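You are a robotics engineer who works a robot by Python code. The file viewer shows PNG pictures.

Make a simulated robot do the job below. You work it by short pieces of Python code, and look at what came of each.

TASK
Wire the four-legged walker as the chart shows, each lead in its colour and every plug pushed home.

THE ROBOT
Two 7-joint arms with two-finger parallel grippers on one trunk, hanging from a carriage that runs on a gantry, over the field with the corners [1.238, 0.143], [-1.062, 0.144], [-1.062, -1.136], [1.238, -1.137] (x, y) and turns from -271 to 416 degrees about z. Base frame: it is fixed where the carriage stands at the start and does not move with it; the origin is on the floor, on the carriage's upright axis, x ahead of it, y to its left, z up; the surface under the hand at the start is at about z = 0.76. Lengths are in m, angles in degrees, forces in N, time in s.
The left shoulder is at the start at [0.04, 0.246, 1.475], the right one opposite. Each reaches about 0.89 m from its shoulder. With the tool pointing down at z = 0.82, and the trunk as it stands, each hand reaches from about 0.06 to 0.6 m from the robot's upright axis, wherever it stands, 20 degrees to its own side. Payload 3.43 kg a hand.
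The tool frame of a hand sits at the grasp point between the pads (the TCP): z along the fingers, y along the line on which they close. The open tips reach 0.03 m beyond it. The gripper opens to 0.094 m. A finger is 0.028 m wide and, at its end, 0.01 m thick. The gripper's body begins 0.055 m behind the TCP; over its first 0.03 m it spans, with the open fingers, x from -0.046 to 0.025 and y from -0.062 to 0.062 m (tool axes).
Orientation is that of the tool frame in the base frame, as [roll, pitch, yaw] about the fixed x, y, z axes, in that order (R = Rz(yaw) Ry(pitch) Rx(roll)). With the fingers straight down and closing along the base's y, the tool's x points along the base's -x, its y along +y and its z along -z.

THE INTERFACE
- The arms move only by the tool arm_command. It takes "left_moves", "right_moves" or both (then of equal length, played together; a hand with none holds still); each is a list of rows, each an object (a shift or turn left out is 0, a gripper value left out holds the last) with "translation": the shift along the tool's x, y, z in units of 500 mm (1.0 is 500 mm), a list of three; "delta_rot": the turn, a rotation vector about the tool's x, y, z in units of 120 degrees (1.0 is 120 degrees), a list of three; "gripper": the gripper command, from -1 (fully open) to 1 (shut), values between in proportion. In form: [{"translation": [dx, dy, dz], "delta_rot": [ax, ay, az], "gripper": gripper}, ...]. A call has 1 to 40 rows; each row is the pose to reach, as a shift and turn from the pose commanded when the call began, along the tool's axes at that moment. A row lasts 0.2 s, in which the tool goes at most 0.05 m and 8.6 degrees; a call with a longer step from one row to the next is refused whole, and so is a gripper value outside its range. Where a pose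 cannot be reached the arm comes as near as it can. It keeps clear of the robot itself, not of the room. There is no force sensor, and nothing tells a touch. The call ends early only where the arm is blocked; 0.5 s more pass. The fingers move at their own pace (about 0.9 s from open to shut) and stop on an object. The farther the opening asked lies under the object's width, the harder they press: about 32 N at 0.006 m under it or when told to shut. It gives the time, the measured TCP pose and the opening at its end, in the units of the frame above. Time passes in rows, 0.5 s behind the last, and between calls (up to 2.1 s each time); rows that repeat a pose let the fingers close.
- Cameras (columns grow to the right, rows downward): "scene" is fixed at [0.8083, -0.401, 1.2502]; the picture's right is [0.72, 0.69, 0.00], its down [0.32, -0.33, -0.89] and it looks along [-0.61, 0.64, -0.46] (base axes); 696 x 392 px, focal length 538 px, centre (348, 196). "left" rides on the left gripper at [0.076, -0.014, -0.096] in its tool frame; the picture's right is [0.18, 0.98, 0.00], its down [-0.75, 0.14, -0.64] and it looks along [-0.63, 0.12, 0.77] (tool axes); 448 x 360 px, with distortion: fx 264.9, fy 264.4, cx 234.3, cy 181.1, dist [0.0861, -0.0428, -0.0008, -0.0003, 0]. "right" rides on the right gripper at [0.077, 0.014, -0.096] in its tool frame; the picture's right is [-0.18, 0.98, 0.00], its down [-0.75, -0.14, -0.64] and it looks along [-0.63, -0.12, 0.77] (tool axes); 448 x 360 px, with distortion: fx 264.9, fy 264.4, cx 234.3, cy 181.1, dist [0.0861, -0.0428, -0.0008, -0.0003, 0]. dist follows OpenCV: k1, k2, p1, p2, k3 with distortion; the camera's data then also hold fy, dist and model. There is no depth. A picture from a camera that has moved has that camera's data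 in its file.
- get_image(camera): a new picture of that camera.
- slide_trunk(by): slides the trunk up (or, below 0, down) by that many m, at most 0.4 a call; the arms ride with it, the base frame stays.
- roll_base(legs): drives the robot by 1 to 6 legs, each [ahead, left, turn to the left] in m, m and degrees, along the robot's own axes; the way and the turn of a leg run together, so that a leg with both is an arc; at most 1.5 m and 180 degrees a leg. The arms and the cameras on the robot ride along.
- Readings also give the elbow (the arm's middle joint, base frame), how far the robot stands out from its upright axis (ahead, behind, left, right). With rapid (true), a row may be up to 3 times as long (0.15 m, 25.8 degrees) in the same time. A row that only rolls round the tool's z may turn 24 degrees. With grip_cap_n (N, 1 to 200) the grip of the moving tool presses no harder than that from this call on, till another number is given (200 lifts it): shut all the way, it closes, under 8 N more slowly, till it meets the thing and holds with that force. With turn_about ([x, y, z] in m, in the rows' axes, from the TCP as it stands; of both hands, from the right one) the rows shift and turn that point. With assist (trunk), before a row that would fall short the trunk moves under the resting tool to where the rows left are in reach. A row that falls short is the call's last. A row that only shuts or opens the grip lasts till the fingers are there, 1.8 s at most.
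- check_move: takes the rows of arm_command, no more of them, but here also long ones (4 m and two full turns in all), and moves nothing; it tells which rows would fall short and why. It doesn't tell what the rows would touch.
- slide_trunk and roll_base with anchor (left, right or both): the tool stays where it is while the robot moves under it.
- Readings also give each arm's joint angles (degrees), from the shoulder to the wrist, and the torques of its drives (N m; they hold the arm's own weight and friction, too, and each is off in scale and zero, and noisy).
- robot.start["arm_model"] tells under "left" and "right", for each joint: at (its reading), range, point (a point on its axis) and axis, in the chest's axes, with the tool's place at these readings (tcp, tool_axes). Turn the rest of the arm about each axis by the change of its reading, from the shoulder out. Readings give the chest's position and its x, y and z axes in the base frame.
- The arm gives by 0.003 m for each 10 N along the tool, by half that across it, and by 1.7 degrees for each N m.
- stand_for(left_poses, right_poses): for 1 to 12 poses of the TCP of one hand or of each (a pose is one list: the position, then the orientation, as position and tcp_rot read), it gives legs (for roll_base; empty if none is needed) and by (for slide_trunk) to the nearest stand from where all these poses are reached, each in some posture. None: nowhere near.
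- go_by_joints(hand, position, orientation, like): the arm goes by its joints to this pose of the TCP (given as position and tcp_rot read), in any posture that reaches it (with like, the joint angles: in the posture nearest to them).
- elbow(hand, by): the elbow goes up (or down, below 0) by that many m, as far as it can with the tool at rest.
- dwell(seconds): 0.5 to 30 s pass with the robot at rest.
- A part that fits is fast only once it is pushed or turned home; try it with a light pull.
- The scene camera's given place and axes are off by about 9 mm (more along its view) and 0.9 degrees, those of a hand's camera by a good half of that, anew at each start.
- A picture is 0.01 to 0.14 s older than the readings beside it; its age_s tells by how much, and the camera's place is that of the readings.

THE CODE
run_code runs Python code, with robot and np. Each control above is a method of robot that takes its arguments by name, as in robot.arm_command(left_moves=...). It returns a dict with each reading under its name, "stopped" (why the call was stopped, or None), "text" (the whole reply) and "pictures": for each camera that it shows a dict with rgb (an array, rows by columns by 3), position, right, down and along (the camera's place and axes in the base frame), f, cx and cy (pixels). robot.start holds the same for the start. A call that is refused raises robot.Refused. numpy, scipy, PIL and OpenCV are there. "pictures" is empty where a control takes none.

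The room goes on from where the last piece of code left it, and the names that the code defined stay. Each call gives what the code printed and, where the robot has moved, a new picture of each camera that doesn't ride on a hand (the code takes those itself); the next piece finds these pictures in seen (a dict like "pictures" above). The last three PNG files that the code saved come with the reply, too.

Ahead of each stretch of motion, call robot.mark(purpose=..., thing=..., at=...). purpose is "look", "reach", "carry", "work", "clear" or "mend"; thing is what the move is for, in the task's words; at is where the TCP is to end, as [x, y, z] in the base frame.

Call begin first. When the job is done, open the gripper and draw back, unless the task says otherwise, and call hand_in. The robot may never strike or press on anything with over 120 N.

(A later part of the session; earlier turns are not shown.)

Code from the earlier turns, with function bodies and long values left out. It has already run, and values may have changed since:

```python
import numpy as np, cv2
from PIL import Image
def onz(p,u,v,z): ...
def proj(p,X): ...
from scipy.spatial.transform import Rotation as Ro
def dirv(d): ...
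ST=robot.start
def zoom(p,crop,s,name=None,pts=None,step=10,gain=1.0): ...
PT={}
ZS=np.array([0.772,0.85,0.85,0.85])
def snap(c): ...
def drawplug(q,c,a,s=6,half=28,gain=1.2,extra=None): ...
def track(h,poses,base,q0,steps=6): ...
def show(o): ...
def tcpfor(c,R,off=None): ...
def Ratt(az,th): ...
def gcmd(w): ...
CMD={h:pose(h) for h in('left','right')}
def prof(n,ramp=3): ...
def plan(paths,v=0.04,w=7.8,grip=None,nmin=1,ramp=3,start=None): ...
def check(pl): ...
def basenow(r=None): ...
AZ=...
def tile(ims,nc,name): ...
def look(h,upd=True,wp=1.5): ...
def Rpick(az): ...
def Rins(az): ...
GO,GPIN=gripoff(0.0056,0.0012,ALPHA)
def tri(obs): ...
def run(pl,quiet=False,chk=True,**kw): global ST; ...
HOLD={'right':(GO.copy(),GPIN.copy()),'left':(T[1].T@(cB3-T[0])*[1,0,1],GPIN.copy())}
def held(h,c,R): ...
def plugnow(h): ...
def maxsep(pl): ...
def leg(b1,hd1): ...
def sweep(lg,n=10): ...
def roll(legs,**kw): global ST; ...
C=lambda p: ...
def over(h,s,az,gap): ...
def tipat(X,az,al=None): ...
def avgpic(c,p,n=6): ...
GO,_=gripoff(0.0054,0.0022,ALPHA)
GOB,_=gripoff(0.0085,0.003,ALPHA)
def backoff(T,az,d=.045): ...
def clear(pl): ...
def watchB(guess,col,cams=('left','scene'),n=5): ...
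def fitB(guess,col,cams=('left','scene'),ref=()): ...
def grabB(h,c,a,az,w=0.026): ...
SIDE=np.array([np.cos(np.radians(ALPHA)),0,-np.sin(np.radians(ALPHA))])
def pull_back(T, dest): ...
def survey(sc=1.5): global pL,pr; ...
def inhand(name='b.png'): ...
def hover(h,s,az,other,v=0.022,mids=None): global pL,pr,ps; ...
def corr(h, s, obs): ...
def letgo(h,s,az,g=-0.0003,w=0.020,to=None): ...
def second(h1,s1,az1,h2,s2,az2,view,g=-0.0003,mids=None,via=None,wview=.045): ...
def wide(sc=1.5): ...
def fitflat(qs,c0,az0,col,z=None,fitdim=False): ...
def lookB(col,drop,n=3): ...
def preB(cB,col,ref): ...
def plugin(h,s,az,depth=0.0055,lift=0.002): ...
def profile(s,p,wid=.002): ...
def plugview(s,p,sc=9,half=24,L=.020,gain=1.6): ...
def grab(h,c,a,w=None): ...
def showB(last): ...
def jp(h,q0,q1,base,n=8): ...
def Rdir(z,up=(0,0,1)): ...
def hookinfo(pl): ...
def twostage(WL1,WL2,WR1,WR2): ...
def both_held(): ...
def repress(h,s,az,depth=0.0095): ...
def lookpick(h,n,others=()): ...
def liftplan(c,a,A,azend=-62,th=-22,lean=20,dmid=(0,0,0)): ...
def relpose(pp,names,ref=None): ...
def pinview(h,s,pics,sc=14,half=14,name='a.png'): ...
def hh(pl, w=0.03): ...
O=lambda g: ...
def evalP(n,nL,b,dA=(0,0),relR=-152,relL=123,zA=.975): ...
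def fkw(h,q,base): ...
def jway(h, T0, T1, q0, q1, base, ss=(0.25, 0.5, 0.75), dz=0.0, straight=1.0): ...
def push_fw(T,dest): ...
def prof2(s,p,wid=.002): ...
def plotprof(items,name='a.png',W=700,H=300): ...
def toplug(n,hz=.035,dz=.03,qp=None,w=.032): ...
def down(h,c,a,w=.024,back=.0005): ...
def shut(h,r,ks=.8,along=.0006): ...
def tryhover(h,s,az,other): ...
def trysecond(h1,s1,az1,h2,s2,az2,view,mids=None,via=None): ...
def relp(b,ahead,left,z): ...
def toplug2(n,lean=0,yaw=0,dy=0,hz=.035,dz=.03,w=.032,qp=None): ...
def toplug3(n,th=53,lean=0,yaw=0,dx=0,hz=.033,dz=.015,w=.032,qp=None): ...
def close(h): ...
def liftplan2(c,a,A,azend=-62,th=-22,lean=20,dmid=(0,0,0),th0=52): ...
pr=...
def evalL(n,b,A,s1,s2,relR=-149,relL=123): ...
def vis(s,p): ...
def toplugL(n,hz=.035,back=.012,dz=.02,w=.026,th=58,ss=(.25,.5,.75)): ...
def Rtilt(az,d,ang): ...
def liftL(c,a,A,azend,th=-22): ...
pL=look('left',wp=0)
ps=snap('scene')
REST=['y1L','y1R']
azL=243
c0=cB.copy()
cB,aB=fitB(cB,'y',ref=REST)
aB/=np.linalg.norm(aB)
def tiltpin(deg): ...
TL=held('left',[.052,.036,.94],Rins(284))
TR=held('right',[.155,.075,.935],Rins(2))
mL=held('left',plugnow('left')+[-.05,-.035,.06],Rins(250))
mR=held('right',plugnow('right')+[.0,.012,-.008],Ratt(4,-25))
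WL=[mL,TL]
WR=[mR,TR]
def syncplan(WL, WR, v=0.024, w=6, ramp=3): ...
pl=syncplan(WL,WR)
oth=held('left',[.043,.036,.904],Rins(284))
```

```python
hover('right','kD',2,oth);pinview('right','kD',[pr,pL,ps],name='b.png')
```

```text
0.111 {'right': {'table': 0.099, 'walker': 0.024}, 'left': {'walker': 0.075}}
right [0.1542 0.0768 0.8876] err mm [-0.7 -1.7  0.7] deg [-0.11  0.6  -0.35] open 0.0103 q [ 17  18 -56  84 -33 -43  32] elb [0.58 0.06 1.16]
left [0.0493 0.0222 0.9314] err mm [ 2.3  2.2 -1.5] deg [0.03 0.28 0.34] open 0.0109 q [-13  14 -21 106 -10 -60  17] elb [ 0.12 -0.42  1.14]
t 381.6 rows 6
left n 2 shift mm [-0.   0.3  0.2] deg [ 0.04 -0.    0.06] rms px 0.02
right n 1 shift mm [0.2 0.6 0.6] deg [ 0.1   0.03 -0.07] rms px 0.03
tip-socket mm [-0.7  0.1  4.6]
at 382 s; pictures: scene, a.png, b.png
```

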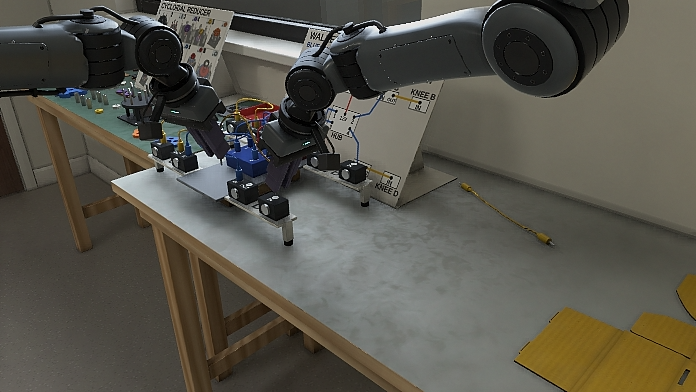

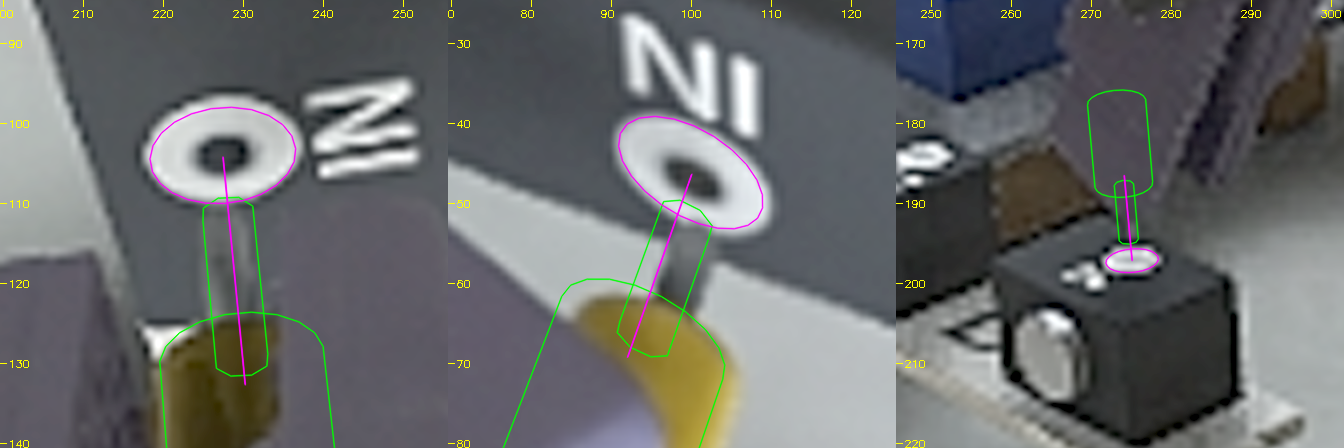

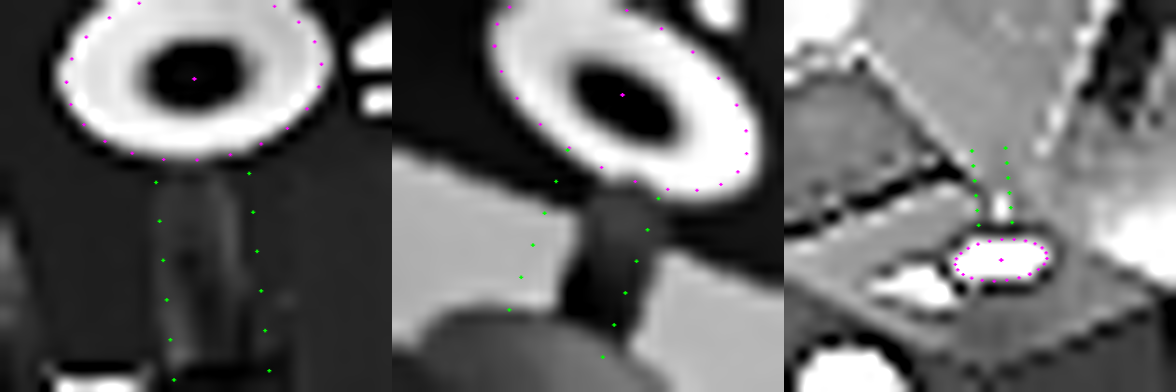

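```python
corr('right','kD',[(pr,-.45,.7),(pL,1.8,1.3)])
plugin('right','kD',2,0.008,lift=.002)
```

```text
plug shift mm [-1.   0.4 -0.1]
right [0.1561 0.0772 0.8692] err mm [ 0.2 -0.8  7.2] deg [-0.2   0.69  0.39] open 0.0103 q [ 17  17 -57  80 -30 -40  29] elb [0.58 0.06 1.16]
t 383.5 rows 8
force [ -6.6   0.8 -21.2] dtau [-5.94  2.72 -2.67 -6.99 -0.34 -1.1  -0.04]
left n 2 shift mm [0.2 0.3 0.2] deg [ 0.01 -0.01 -0.01] rms px 0.01
face above top mm [-0.9 -0.7 -0.4]
right [0.1561 0.0768 0.8696] err mm [ 0.2 -1.2 -2. ] deg [ 0.  -0.1  0.2] open 0.0104 q [ 17  17 -57  81 -31 -41  29] elb [0.57 0.06 1.16]
t 384.1 rows 2
force [ 1.5 -2.6  0.9] dtau [-0.77 -1.24 -1.11  0.32 -0.72  0.14 -0.02]
left n 2 shift mm [-0.4  0.1  0.4] deg [ 0.02  0.02 -0.06] rms px 0.03
face above top mm [-1.2 -0.9 -0.9]
at 384 s; pictures: scene, a.png
```

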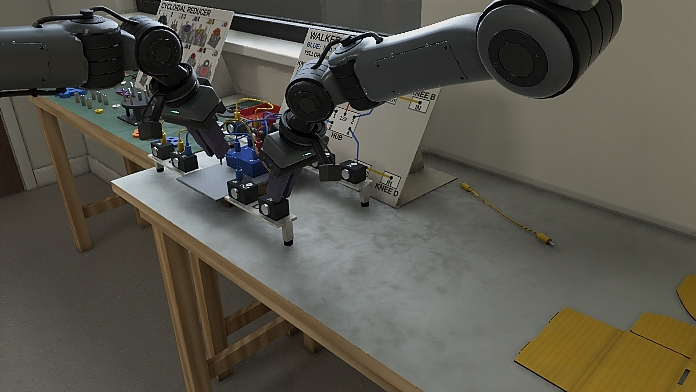

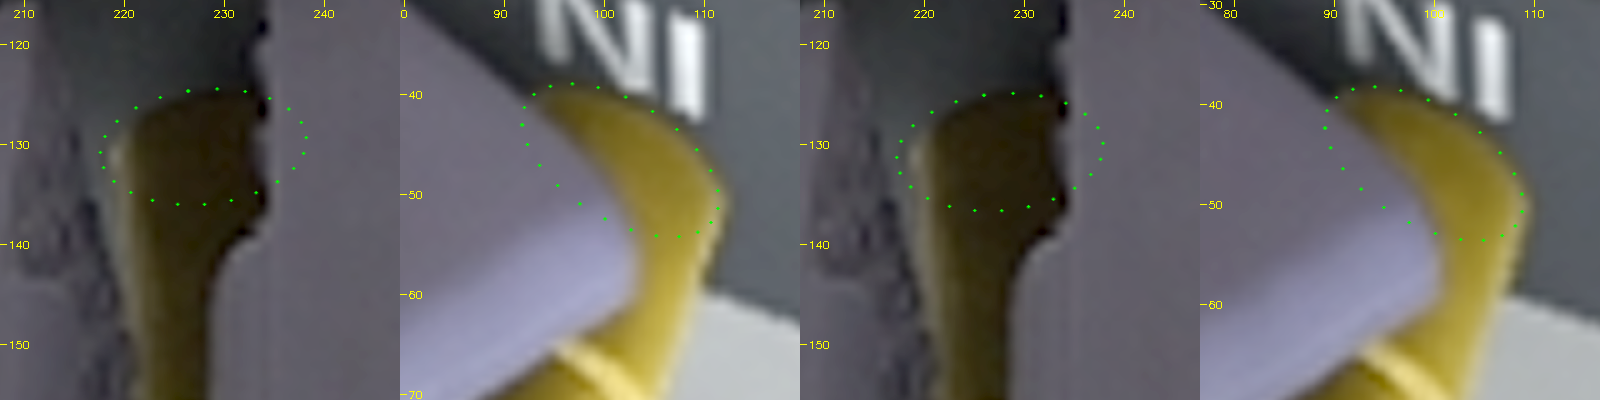

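```python
view=tipat([.197,.11,.895],14)
trysecond('right','kD',2,'left','Do',318,view)
```

```text
9 {'right': {'table': 0.086, 'walker': 0.011}, 'left': {'walker': 0.026}} [0.063 0.061 0.053 0.052 0.052 0.05  0.048 0.055 0.056]
every row is in reach
cord span [0.113 0.109 0.103 0.097 0.092 0.087 0.081 0.077 0.076]
    [ 23  31 -56  94 -50 -34  38] err 0.000 marg 34 end 34 elb [0.63 0.12 1.2 ]
    [  5  13 -53  87  35 -64  35] err 0.000 marg 36 end 36 elb [ 0.08 -0.33  1.14]
seen at [244. 152.]
at 384 s; pictures: scene
```

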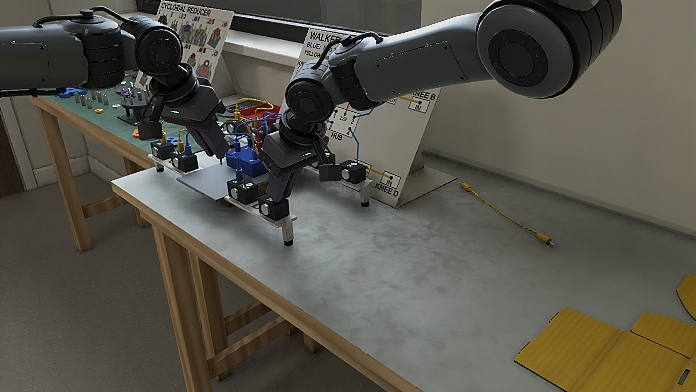

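```python
second('right','kD',2,'left','Do',319,view,g=-.0008)
pinview('left','Do',[pL,pr,ps],name='b.png');wide()
```

```text
{'right': {'table': 0.084, 'walker': 0.009}, 'left': {'walker': 0.026}}
right [0.2136 0.1147 0.9315] err mm [-0.5  0.4  0.1] deg [-0.11  0.08  0.15] open 0.0444 q [ 19  29 -50  94 -52 -36  35] elb [0.62 0.1  1.19]
left [0.0706 0.0651 0.8891] err mm [-1.6 -1.5  0.2] deg [ 0.13 -0.25 -0.05] open 0.0109 q [  2   9 -47  86  41 -61  25] elb [ 0.12 -0.34  1.13]
t 387.2 rows 9
right n 1 shift mm [ 0.3  0.6 -0. ] deg [ 0.03 -0.02 -0.1 ] rms px 0.02
tip-socket mm [-0.6 -0.7  4.3]
at 387 s; pictures: scene, a.png, b.png, c.png
```

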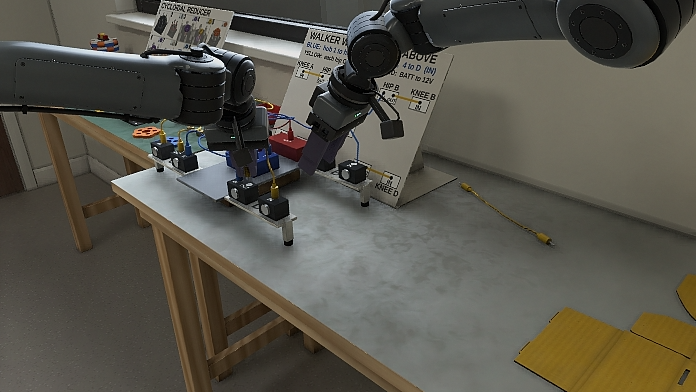

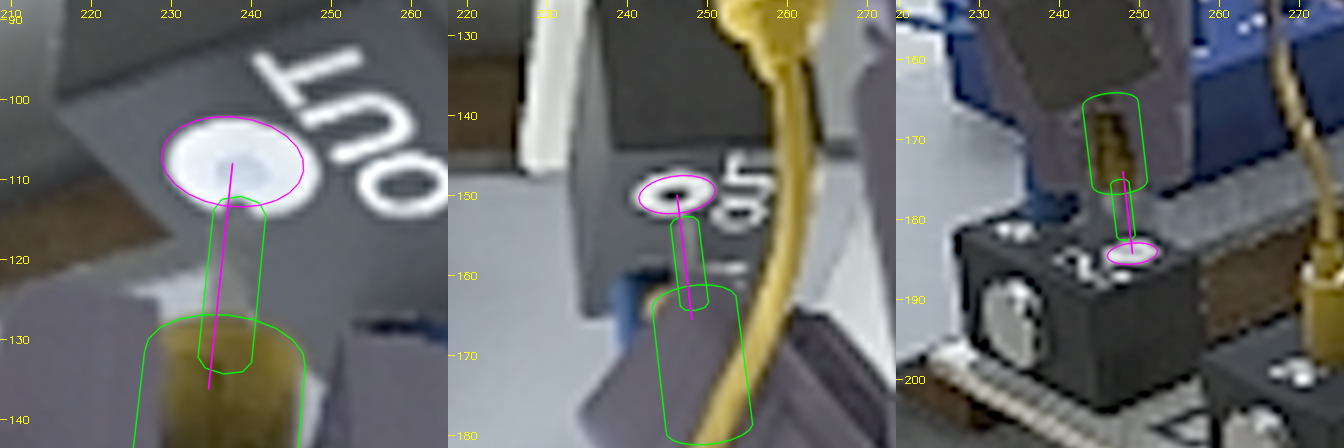

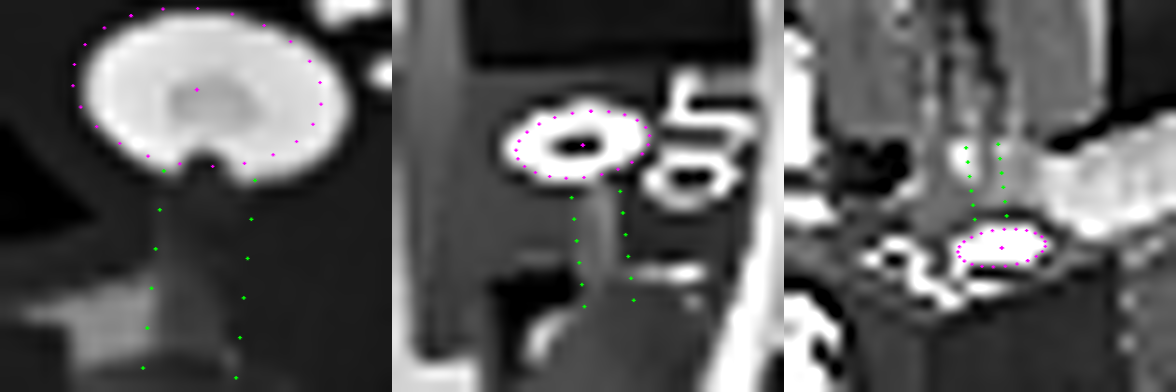

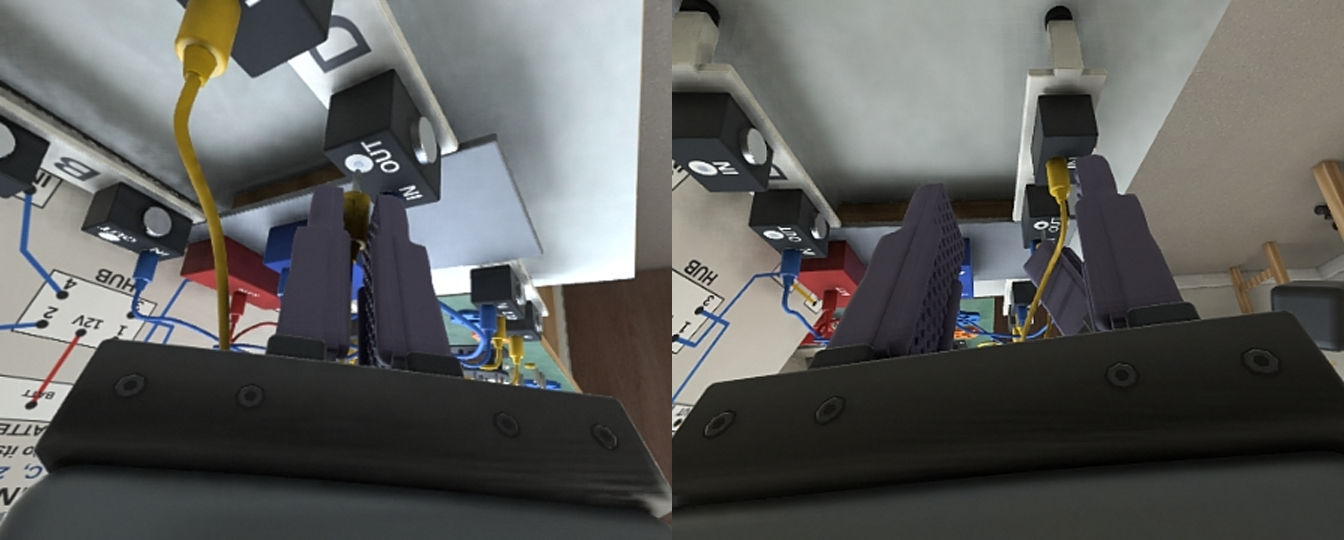

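```python
corr('left','Do',[(pL,-1.4,-.65),(pr,.35,None)])
plugin('left','Do',319,0.008,lift=.002)
```

```text
plug shift mm [ 1.5 -0.   0.4]
left [0.0707 0.0662 0.8718] err mm [-0.1 -0.4  8.3] deg [0.59 0.15 0.  ] open 0.011 q [  1   7 -46  82  38 -57  26] elb [ 0.12 -0.33  1.13]
t 389.0 rows 8
force [ -2.8   8.9 -23.6] dtau [-5.12  1.77 -0.41 -6.84 -1.2  -0.42  0.02]
right n 1 shift mm [ 0.1  0.2 -0.1] deg [ 0.   -0.02 -0.03] rms px 0.01
face above top mm [0.3 0.  0. ]
left [0.0705 0.0665 0.872 ] err mm [-0.3 -0.1 -1.5] deg [ 0.07 -0.19 -0.1 ] open 0.0109 q [  2   7 -45  82  38 -58  26] elb [ 0.12 -0.33  1.13]
t 389.5 rows 2
force [ 1.7 -0.3  3. ] dtau [-0.15 -2.04 -0.11  1.34 -0.21  0.1  -0.07]
right n 1 shift mm [ 0.4  0.7 -0.1] deg [ 0.03 -0.03 -0.11] rms px 0.03
face above top mm [ 0.2 -0.8  0.4]
at 390 s; pictures: scene, a.png
```

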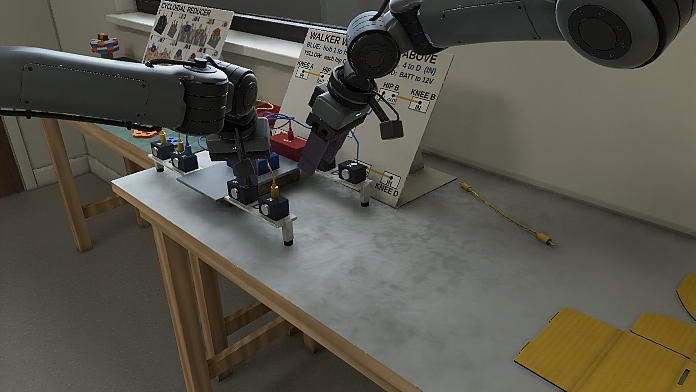

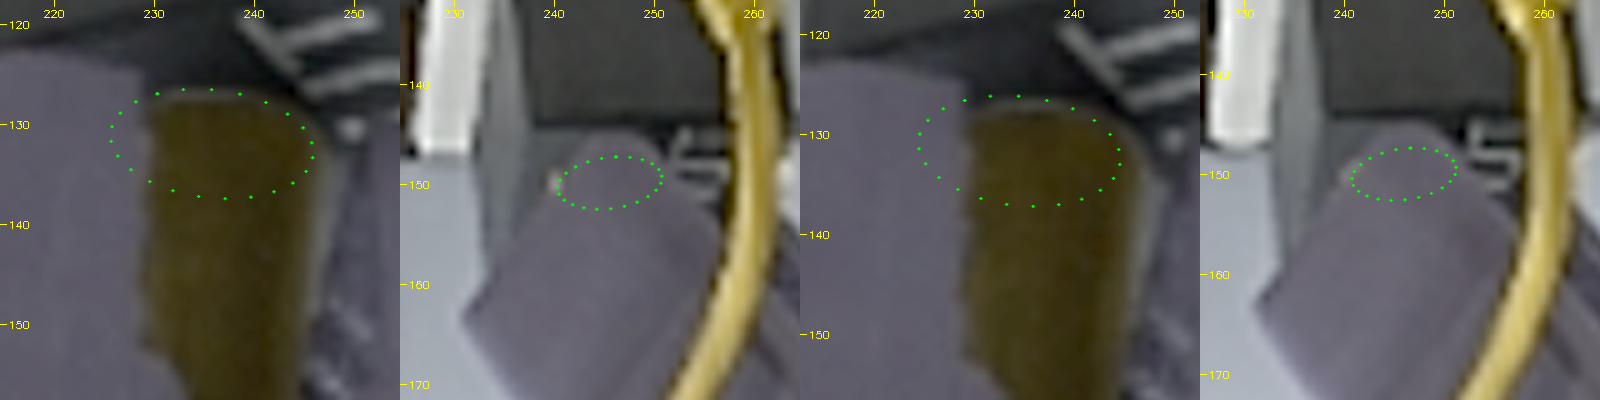

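```python
q=C(snap('scene'))
for uv in[(470,168),(560,193),(690,232),(470,160),(560,184),(690,221),(457,177),(397,207)]:print(uv,np.round(onz(q,*uv,.759),3))
Image.fromarray(zoom(q,(400,130,696,280),4,gain=1.5,step=20)).save('a.png')
for b in[(.45,.01,120),(.44,.0,124),(.43,.0,122)]:evalL('y1L',b,(.44,.335,.975),'Bo','kB',relR=-118)
```

```text
(470, 168) [0.219 0.542 0.759]
(560, 193) [0.417 0.559 0.759]
(690, 232) [0.645 0.567 0.759]
(470, 160) [0.195 0.58  0.759]
(560, 184) [0.399 0.597 0.759]
(690, 221) [0.634 0.608 0.759]
(457, 177) [0.225 0.485 0.759]
(397, 207) [0.218 0.297 0.759]
(0.45, 0.01, 120)
    pick [  17   18  -78   49   23   11 -135] m26 [0.66 0.3  1.16]
    hang [ 21  61 -64 128 -47 -38  62] m15 [0.85 0.38 1.3 ]
    grabB [ 11  11 -71  81  -9 -47  25] m18 [ 0.15 -0.03  1.14]
    L hip [  4  34 -54  95  12 -62  67] m41 [ 0.05 -0.13  1.18]
    R knee [ 22   6 -68  72 -25 -43  32] m13 [0.58 0.29 1.16]
(0.44, 0.0, 124)
    pick [  15   23  -76   52   25   10 -134] m30 [0.66 0.3  1.16]
    hang [ 18  68 -64 129 -42 -34  58] m14 [0.84 0.39 1.33]
    grabB [ 13   6 -75  77  -6 -48  26] m14 [ 0.16 -0.04  1.14]
    L hip [  8  29 -57  92  13 -62  62] m36 [ 0.07 -0.13  1.17]
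    R knee [ 21  11 -66  77 -25 -44  34] m19 [0.58 0.3  1.16]
(0.43, 0.0, 122)
    pick [  15   22  -77   52   24   11 -135] m30 [0.65 0.3  1.16]
    hang [ 19  67 -63 129 -43 -34  58] m14 [0.84 0.38 1.33]
    grabB [ 13   6 -74  77  -7 -48  26] m14 [ 0.15 -0.03  1.14]
    L hip [  7  30 -57  93  16 -63  63] m37 [ 0.05 -0.13  1.17]
    R knee [ 20  11 -66  77 -25 -43  33] m18 [0.58 0.29 1.16]
at 390 s; pictures: a.png
```

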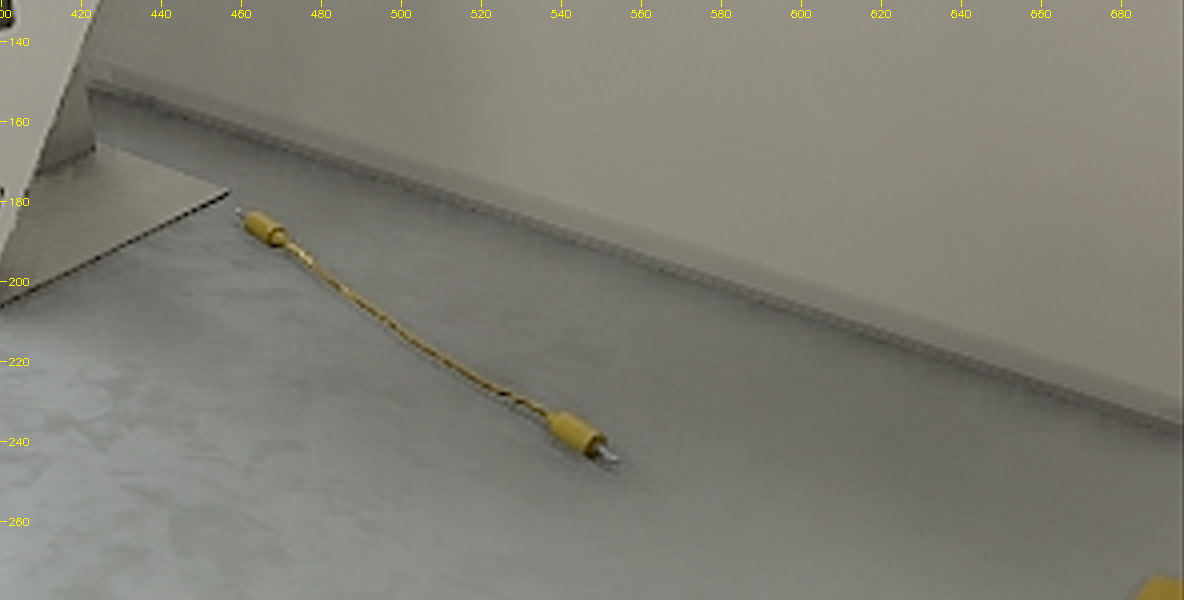

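```python
SB=(.435,-.005,121);b=basenow()
WAIT4=(np.array([.25,.16,.99]),Rins(228));UP=(np.array([.37,.345,.965]),Rtilt(72,170,20))
Tn=over('left','Do',319,-.0005);st=dict(CMD);st['left']=Tn
WL=[backoff(Tn,319),(np.array([.125,.0,.965]),Rins(290)),pull_back(WAIT4,SB)];WR=[(np.array([.27,.12,.96]),Ratt(30,-22)),pull_back(UP,SB)]
pl=plan({'left':WL,'right':WR},start=st,v=.03,grip={'left':lambda f:gcmd(.019 if f<.38 else .036),'right':gcmd(.028)})
print(len(pl['right']),clear(pl),hh(pl));r=check(pl)
show(track('left',WL,b,ST['left_joint angles']));show(track('right',WR,b,ST['right_joint angles']))
assert 'every row' in r['text'] and hh(pl).min()>.035
letgo('left','Do',319,-.0005,w=.019,to=WL[-1][0]);run(pl)
survey()
a1=avgpic('left',pL);a2=avgpic('right',pr);a3=avgpic('scene',snap('scene'))
tile([plugview(s,p,sc=10,half=19,gain=1.3) for s,p in[('kD',a1),('Do',a1),('Di',a1),('kD',a2),('Do',a2),('kD',a3),('Do',a3),('Di',a3),('h4',a3),('h2',a3),('h4',a1)] if vis(s,p)][:10],5,'a.png')
```

```text
16 {'left': {'table': 0.087, 'walker': 0.012}, 'right': {'walker': 0.091}} [0.053 0.06  0.073 0.094 0.111 0.118 0.122 0.128 0.136 0.143 0.149 0.154
 0.159 0.161 0.162 0.161]
every row is in reach
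    [  7  17 -61  93  45 -69  35] err 0.000 marg 32 end 39 elb [ 0.07 -0.34  1.14]
    [ -6  28 -51 115  18 -68  27] err 0.000 marg 28 end 28 elb [ 0.05 -0.43  1.16]
    [ -2  42 -45 126 -51 -48  40] err 0.000 marg 18 end 18 elb [-0.02 -0.45  1.2 ]
    [ 41  41 -75 101 -57 -24  44] err 0.000 marg 25 end 27 elb [0.64 0.19 1.27]
    [ 36  48 -79 115 -46 -44  -4] err 0.000 marg 28 end 28 elb [0.68 0.17 1.27]
left [ 0.1976 -0.0854  0.9913] err mm [ 0.2 -0.5  1.3] deg [-0.19 -0.07 -0.05] open 0.036 q [-20  19 -17 124 -72 -56  26] elb [ 0.12 -0.47  1.16]
right [0.312  0.103  0.9652] err mm [ 0.3 -0.6  0.2] deg [-0.09 -0.41  0.19] open 0.0275 q [ 23  45 -62 114 -52 -47 -10] elb [0.7  0.14 1.24]
t 394.1 rows 16
412 {}
413 {}
at 394 s; pictures: scene, c.png, a.png
```

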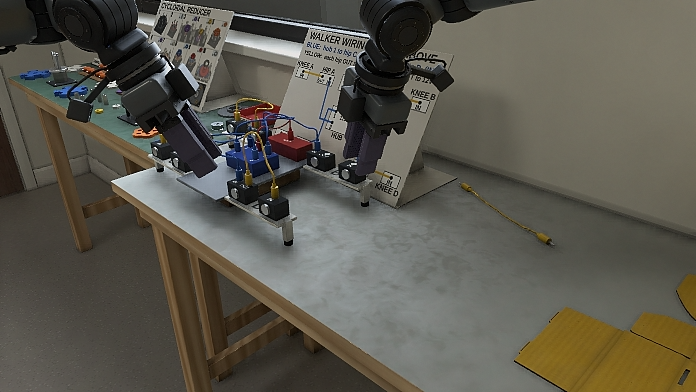

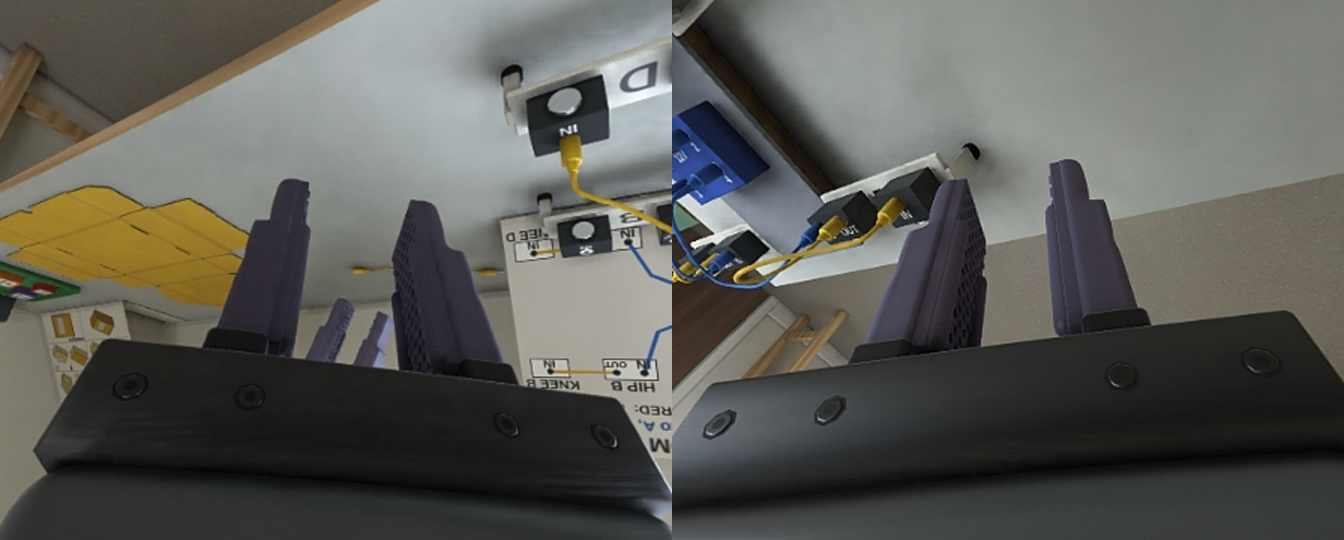

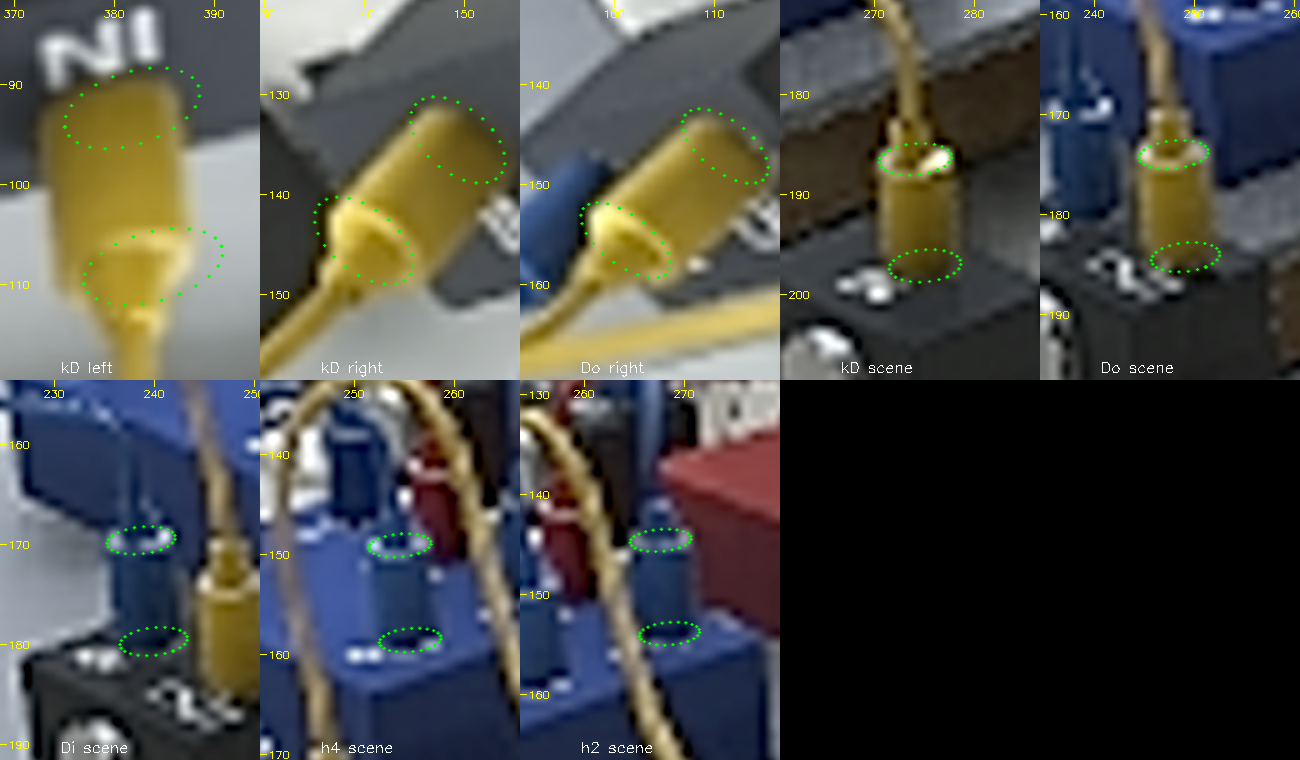

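```python
n='y1L';cP=PT[n].copy();cP[2]=ZS[0];a=AZ[n]
robot.mark(purpose='reach',thing='plug of last yellow lead',at=tcpfor(cP,Rpick(a),GO)[0].tolist())
lg=leg(SB[:2],SB[2]);sw=sweep(lg);print(lg,sw);assert min(sw.values())>.02
roll([lg]);survey();ps=snap('scene')
c,a2,dm=fitflat([C(pL),C(ps)],PT['y1L'],157,'y',fitdim=True);print(c,a2,dm,PT['y1L'])
tile([drawplug(C(p),c,dirv(a2),10,20,gain=1.4) for p in(pL,ps)],2,'a.png')
pl=toplugL('y1L',back=.012,dz=.0)
```

```text
[0.1781800957647079, -0.16663663644638835, -1.7572579456222854] {'table': 0.173, 'walker': 0.135, 'chart': 0.121, 'wall': 0.098, 'cam': 0.39}
base [ 4.304000e-01 -1.090000e-02  1.471300e+00  1.210384e+02] None t 396.1
415 {}
416 {'Bo': ([-0.6, -1.1], 0.84)}
right n 1 shift mm [-0.   0.6 -0.2] deg [ 0.02 -0.02 -0.04] rms px 0.01
[0.27271689 0.44631263 0.76506598] 157.39271800691154 [0.00574032 0.01716338] [0.27267367 0.44600468 0.7651525 ]
16 {'right': {'table': 0.04, 'chart': 0.041, 'wall': 0.044}} 0.161 [  15.   31.  -74.   68.   16.    1. -138.]
every row is in reach
    [ 21  46 -64 105 -37 -32 -40] err 0.000 marg 30 end 38 elb [0.76 0.36 1.24]
    [ 17  44 -64  96 -21 -21 -73] err 0.000 marg 40 end 48 elb [0.76 0.34 1.22]
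    [  19   40  -74   85    0  -11 -102] err 0.000 marg 49 end 59 elb [0.74 0.34 1.21]
    [  26   31  -95   67   27   -3 -124] err 0.000 marg 47 end 47 elb [0.68 0.34 1.2 ]
at 396 s; pictures: scene, c.png, a.png
```

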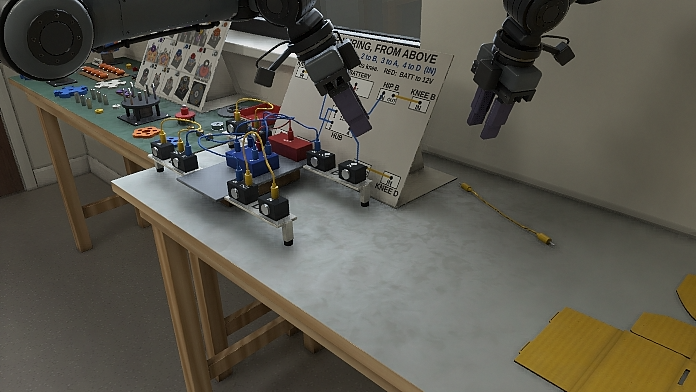

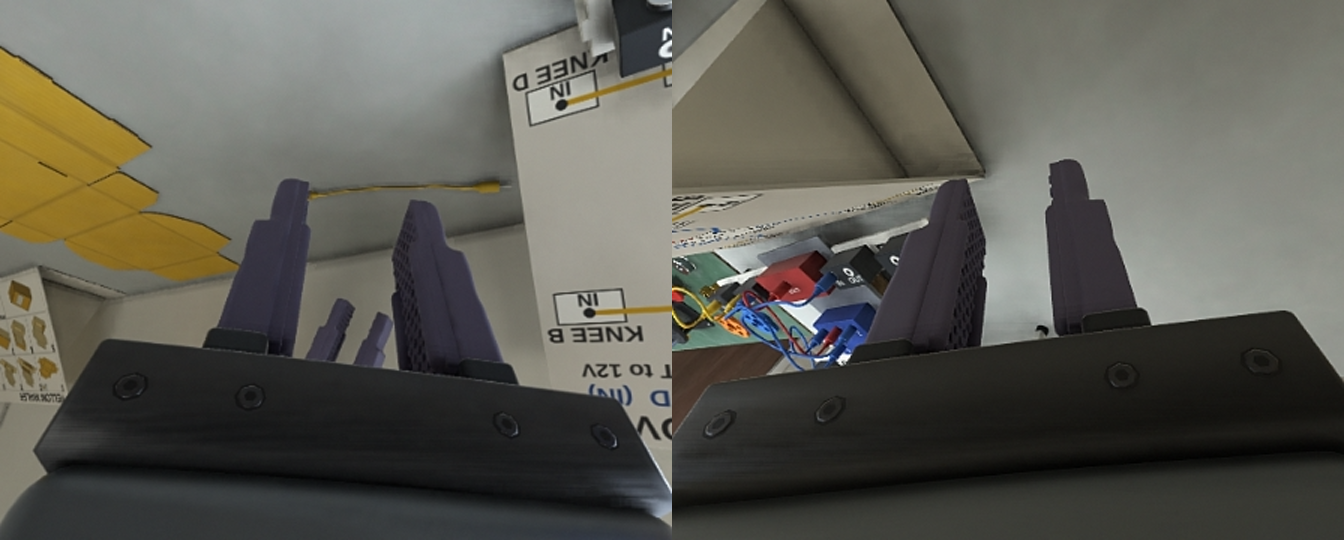

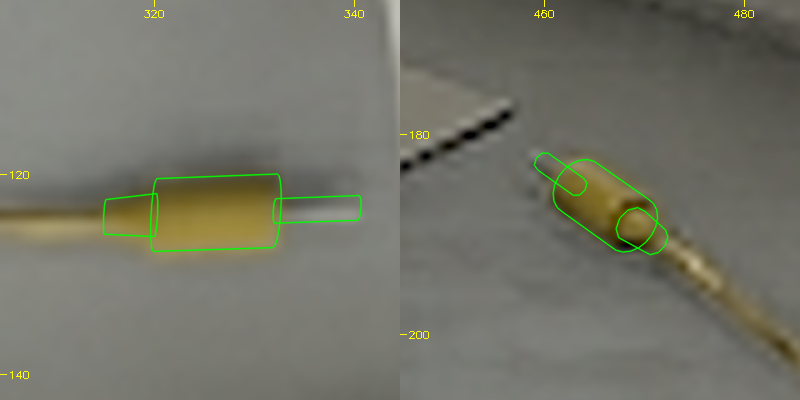

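```python
run(pl)
p,c,a=lookpick('right','y1L',[])
```

```text
right [0.3081 0.4305 0.8218] err mm [ 1.7 -1.2 -0.8] deg [-0.02  0.23 -0.03] open 0.0254 q [  22   32  -87   67   24   -1 -129] elb [0.69 0.32 1.19]
t 399.6 rows 16
shift [ 1.6 -0.7 -0.5]
y1L [0.2722 0.4463 0.7651] moved mm [-0.5  0.3 -0.1] az 160.0 [0.0058 0.019 ]
at 400 s; pictures: scene, a.png
```

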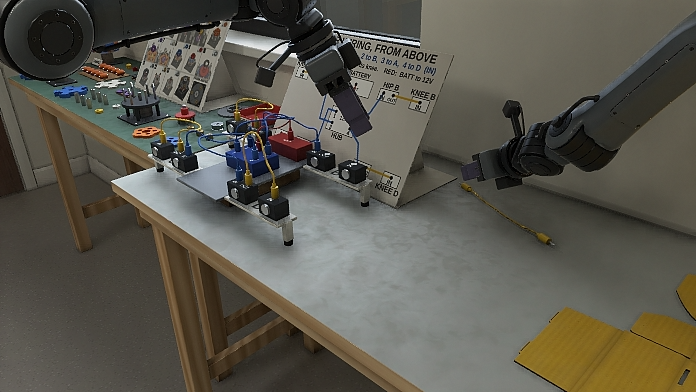

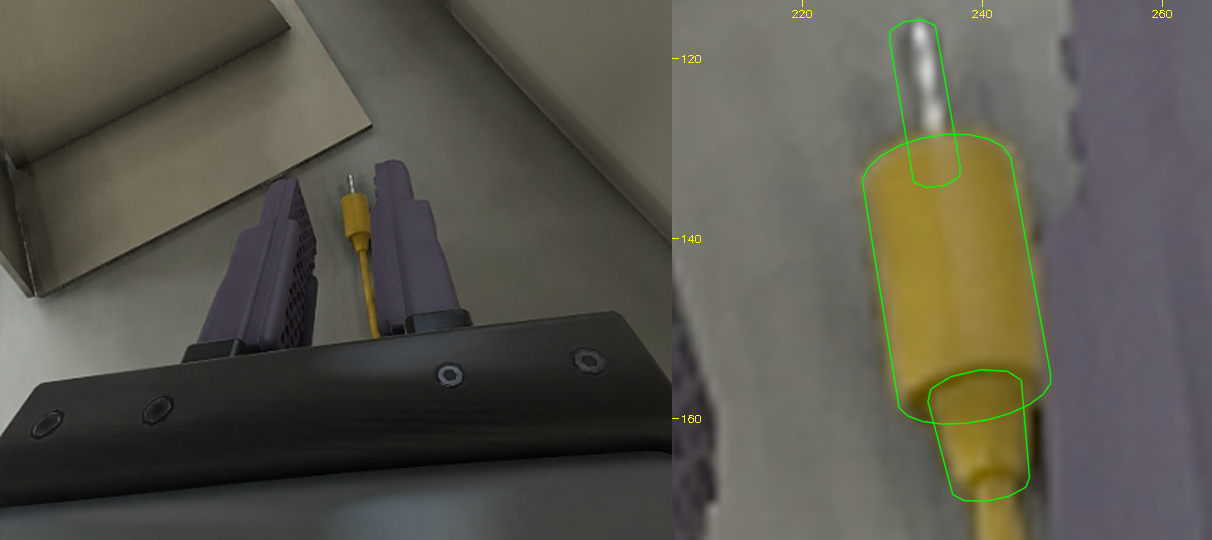

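```python
p,r=down('right',c,a,w=.023)
```

```text
right [0.2939 0.439  0.7876] err mm [-3.3  1.8  1.8] deg [-0.07 -0.19  0.18] open 0.0225 q [  21   22  -86   47   25   13 -128] elb [0.64 0.31 1.17]
t 401.0 rows 6
plug in tool [-7.4  0.2 32.7] want [-6.1  0.  32.8] along pin -0.7 side -1.1 az 159.6 [0.0058 0.019 ]
at 401 s; pictures: scene, a.png
```

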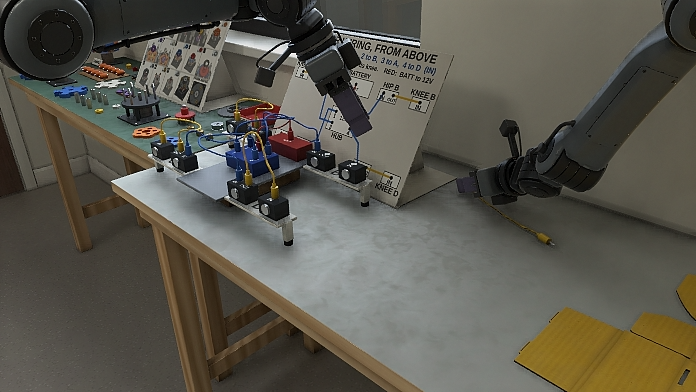

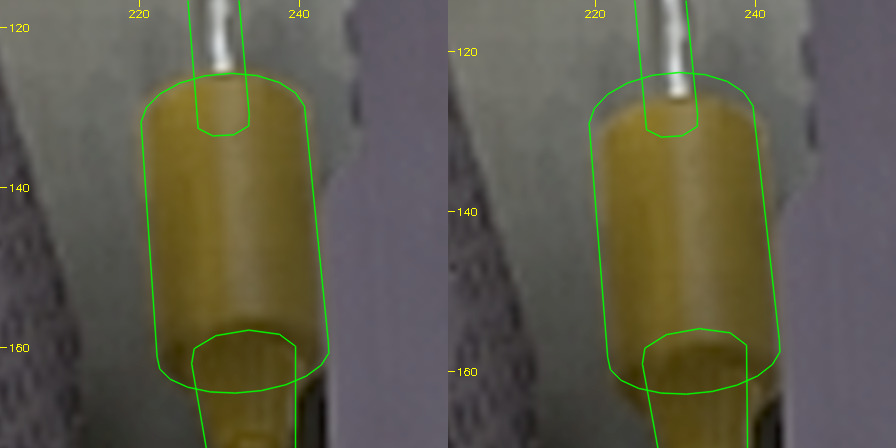

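```python
p=shut('right',r,ks=.3);HOLD['right']=(GO+GPIN*.0005-SIDE*.0008,GPIN.copy())
A=np.array([.44,.338,.975]);pl=liftL(c,a,A,4)
```

```text
shift [-0.9  0.2 -1. ]
right [0.2958 0.4387 0.7881] err mm [-2.7  1.8  2.6] deg [-0.02 -0.2   0.09] open 0.011 q [  21   22  -86   47   25   13 -128] elb [0.64 0.3  1.17]
t 402.1 rows 3
25 {'right': {'table': 0.013, 'chart': 0.032, 'wall': 0.057}} 0.189
every row is in reach
    [  29   33  -97   70   21   -5 -124] err 0.000 marg 48 end 48 elb [0.68 0.36 1.21]
    [ 27  47 -77 100 -20 -36 -93] err 0.000 marg 43 end 43 elb [0.75 0.37 1.25]
    [ 14  53 -56 115 -47 -43 -18] err 0.000 marg 28 end 28 elb [0.8  0.34 1.26]
    [ 13  64 -53 127 -49 -33  57] err 0.000 marg 17 end 17 elb [0.84 0.35 1.31]
at 402 s; pictures: scene, a.png
```

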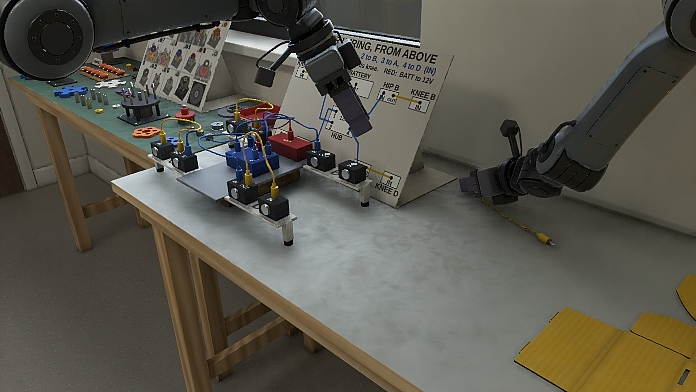

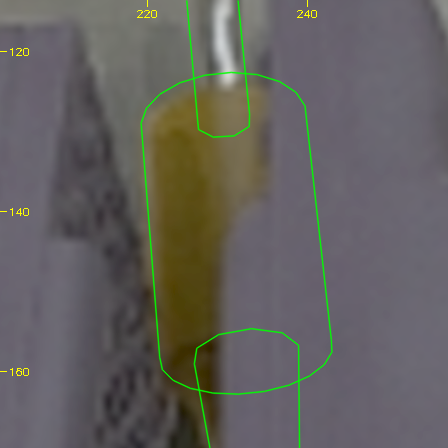

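```python
HOLD['right']=(GO+GPIN*.0001-SIDE*.0009,GPIN.copy())
robot.mark(purpose='carry',thing='last yellow lead, lifted so its other plug hangs',at=pl['right'][-1][0].tolist())
run(pl)
pL=look('left',wp=0);ps=snap('scene');g=plugnow('right')+[-.031,-.02,-.151]
u,v=proj(C(ps),g)[0];print(proj(C(pL),g),u,v)
Image.fromarray(np.hstack([cv2.resize(pL['rgb'],None,fx=1.5,fy=1.5,interpolation=cv2.INTER_CUBIC),zoom(ps,(int(u)-90,int(v)-130,int(u)+90,int(v)+50),3,step=20)])).save('a.png')
```

```text
right [0.4592 0.3379 1.0026] err mm [ 1.3 -1.4 -0.5] deg [-0.01  0.1   0.2 ] open 0.011 q [  5  62 -44 126 -52 -34  54] elb [0.85 0.33 1.3 ]
t 407.6 rows 25
[[212.34577284 134.0954204 ]] 494.2965071242588 204.81643880408592
at 408 s; pictures: scene, a.png
```

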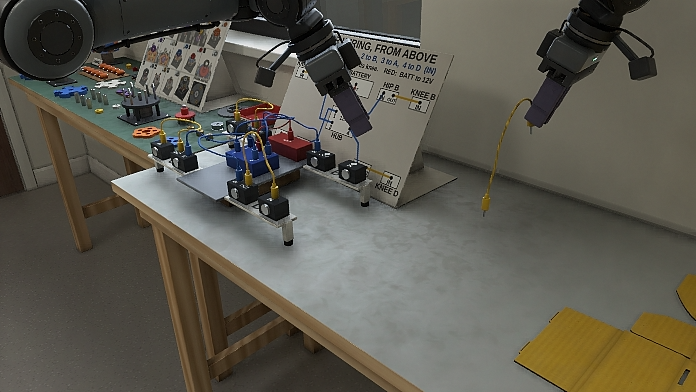

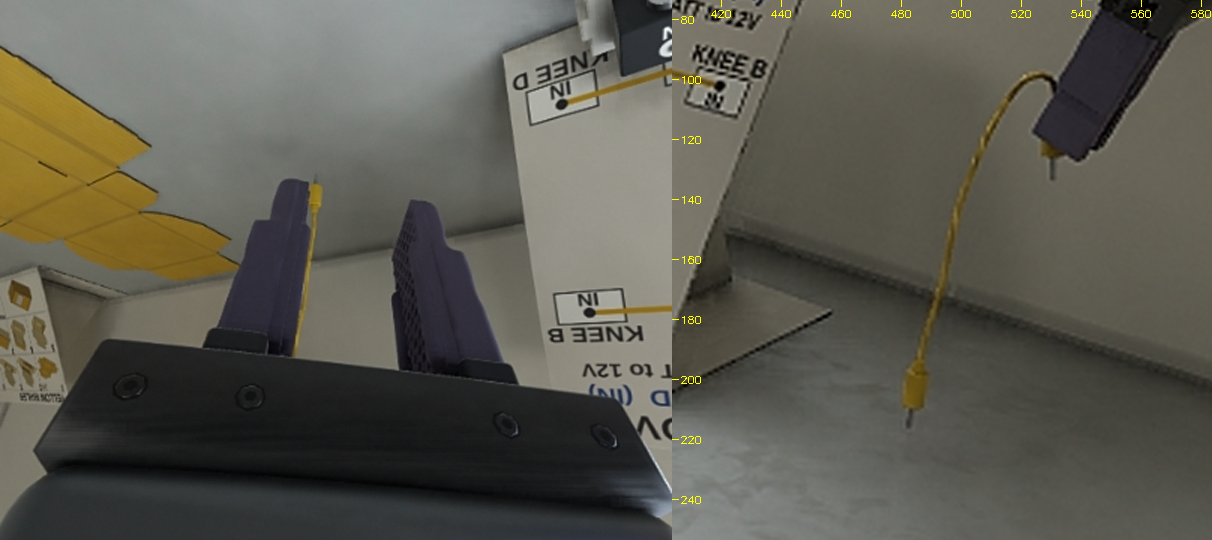

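```python
g=tri([(C(pL),210,130.5),(C(ps),484.7,203)]);print(g)
cB,last=watchB(g,'y',n=3)
azL=240
cB=cB+[.003,.004,-.002];pre=tcpfor(cB+dirv(azL)*0.04,Rins(azL),GOB);T=tcpfor(cB,Rins(azL),GOB)
pl=plan({'left':[(pre[0]+dirv(azL)*.04+[0,0,.03],pre[1]),pre,T]},v=0.035);cl=clear(pl);print(cl,hh(pl));r=check(pl);show(track('left',[pre,T],basenow(),ST['left_joint angles']))
assert 'every row' in r['text'] and hh(pl).min()>.025 and min(cl['left'].values())>.03
robot.mark(purpose='reach',thing='hanging plug of last yellow lead',at=T[0].tolist())
cB,aB=preB(cB,'y',[])
```

```text
[0.3991942  0.30179876 0.82998946]
left [211.5 134.6] sd [0. 0.] 3
scene [493.4 204.1] sd [0. 0.] 3
B [0.4076 0.3156 0.826 ]
{'left': {'table': 0.063}} [0.216 0.203 0.184 0.164 0.138 0.112 0.091 0.076 0.056 0.041 0.036]
every row is in reach
    [  1  10 -62  85  -7 -48   9] err 0.000 marg 24 end 33 elb [ 0.16 -0.1   1.13]
    [  9   6 -68  78  -9 -48  18] err 0.000 marg 29 end 29 elb [ 0.16 -0.05  1.14]
{'left': {'table': 0.063}}
left [0.3817 0.2693 0.8512] err mm [-0.1 -0.4  0.3] deg [-0.04  0.13  0.15] open 0.036 q [ -8   5 -51  85  -3 -49  -8] elb [ 0.21 -0.13  1.13]
t 412.5 rows 10
[[224.8, 178.4], [224.7, 178.2], [224.7, 178.2]]
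B [0.4108 0.3199 0.8233] [ 0.074  0.014 -0.997]
at 413 s; pictures: scene, a.png
```

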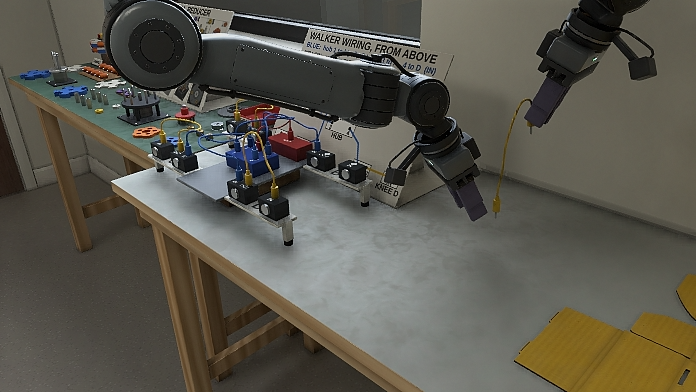

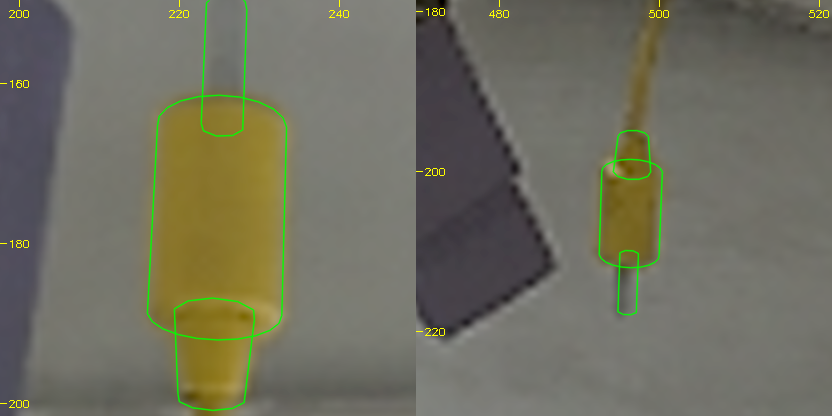

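```python
c0=cB.copy();cB,aB=fitB(cB,'y',ref=[]);print(np.round((cB-c0)*1000,1))
assert np.linalg.norm(cB-c0)<.0015
aB=aB*[.6,.6,1];aB/=np.linalg.norm(aB)
p=grabB('left',cB+[0,0,.0004],aB,azL)
```

```text
B [0.4108 0.3199 0.8232] [ 0.074  0.014 -0.997]
[-0.   0.1 -0.1]
left [0.4018 0.3067 0.8497] err mm [ 1.   2.3 -0.3] deg [-0.26 -0.1  -0.04] open 0.0107 q [ -4  -1 -49  78  -6 -47  -7] elb [ 0.23 -0.09  1.13]
t 414.6 rows 7
at 415 s; pictures: scene, a.png
```

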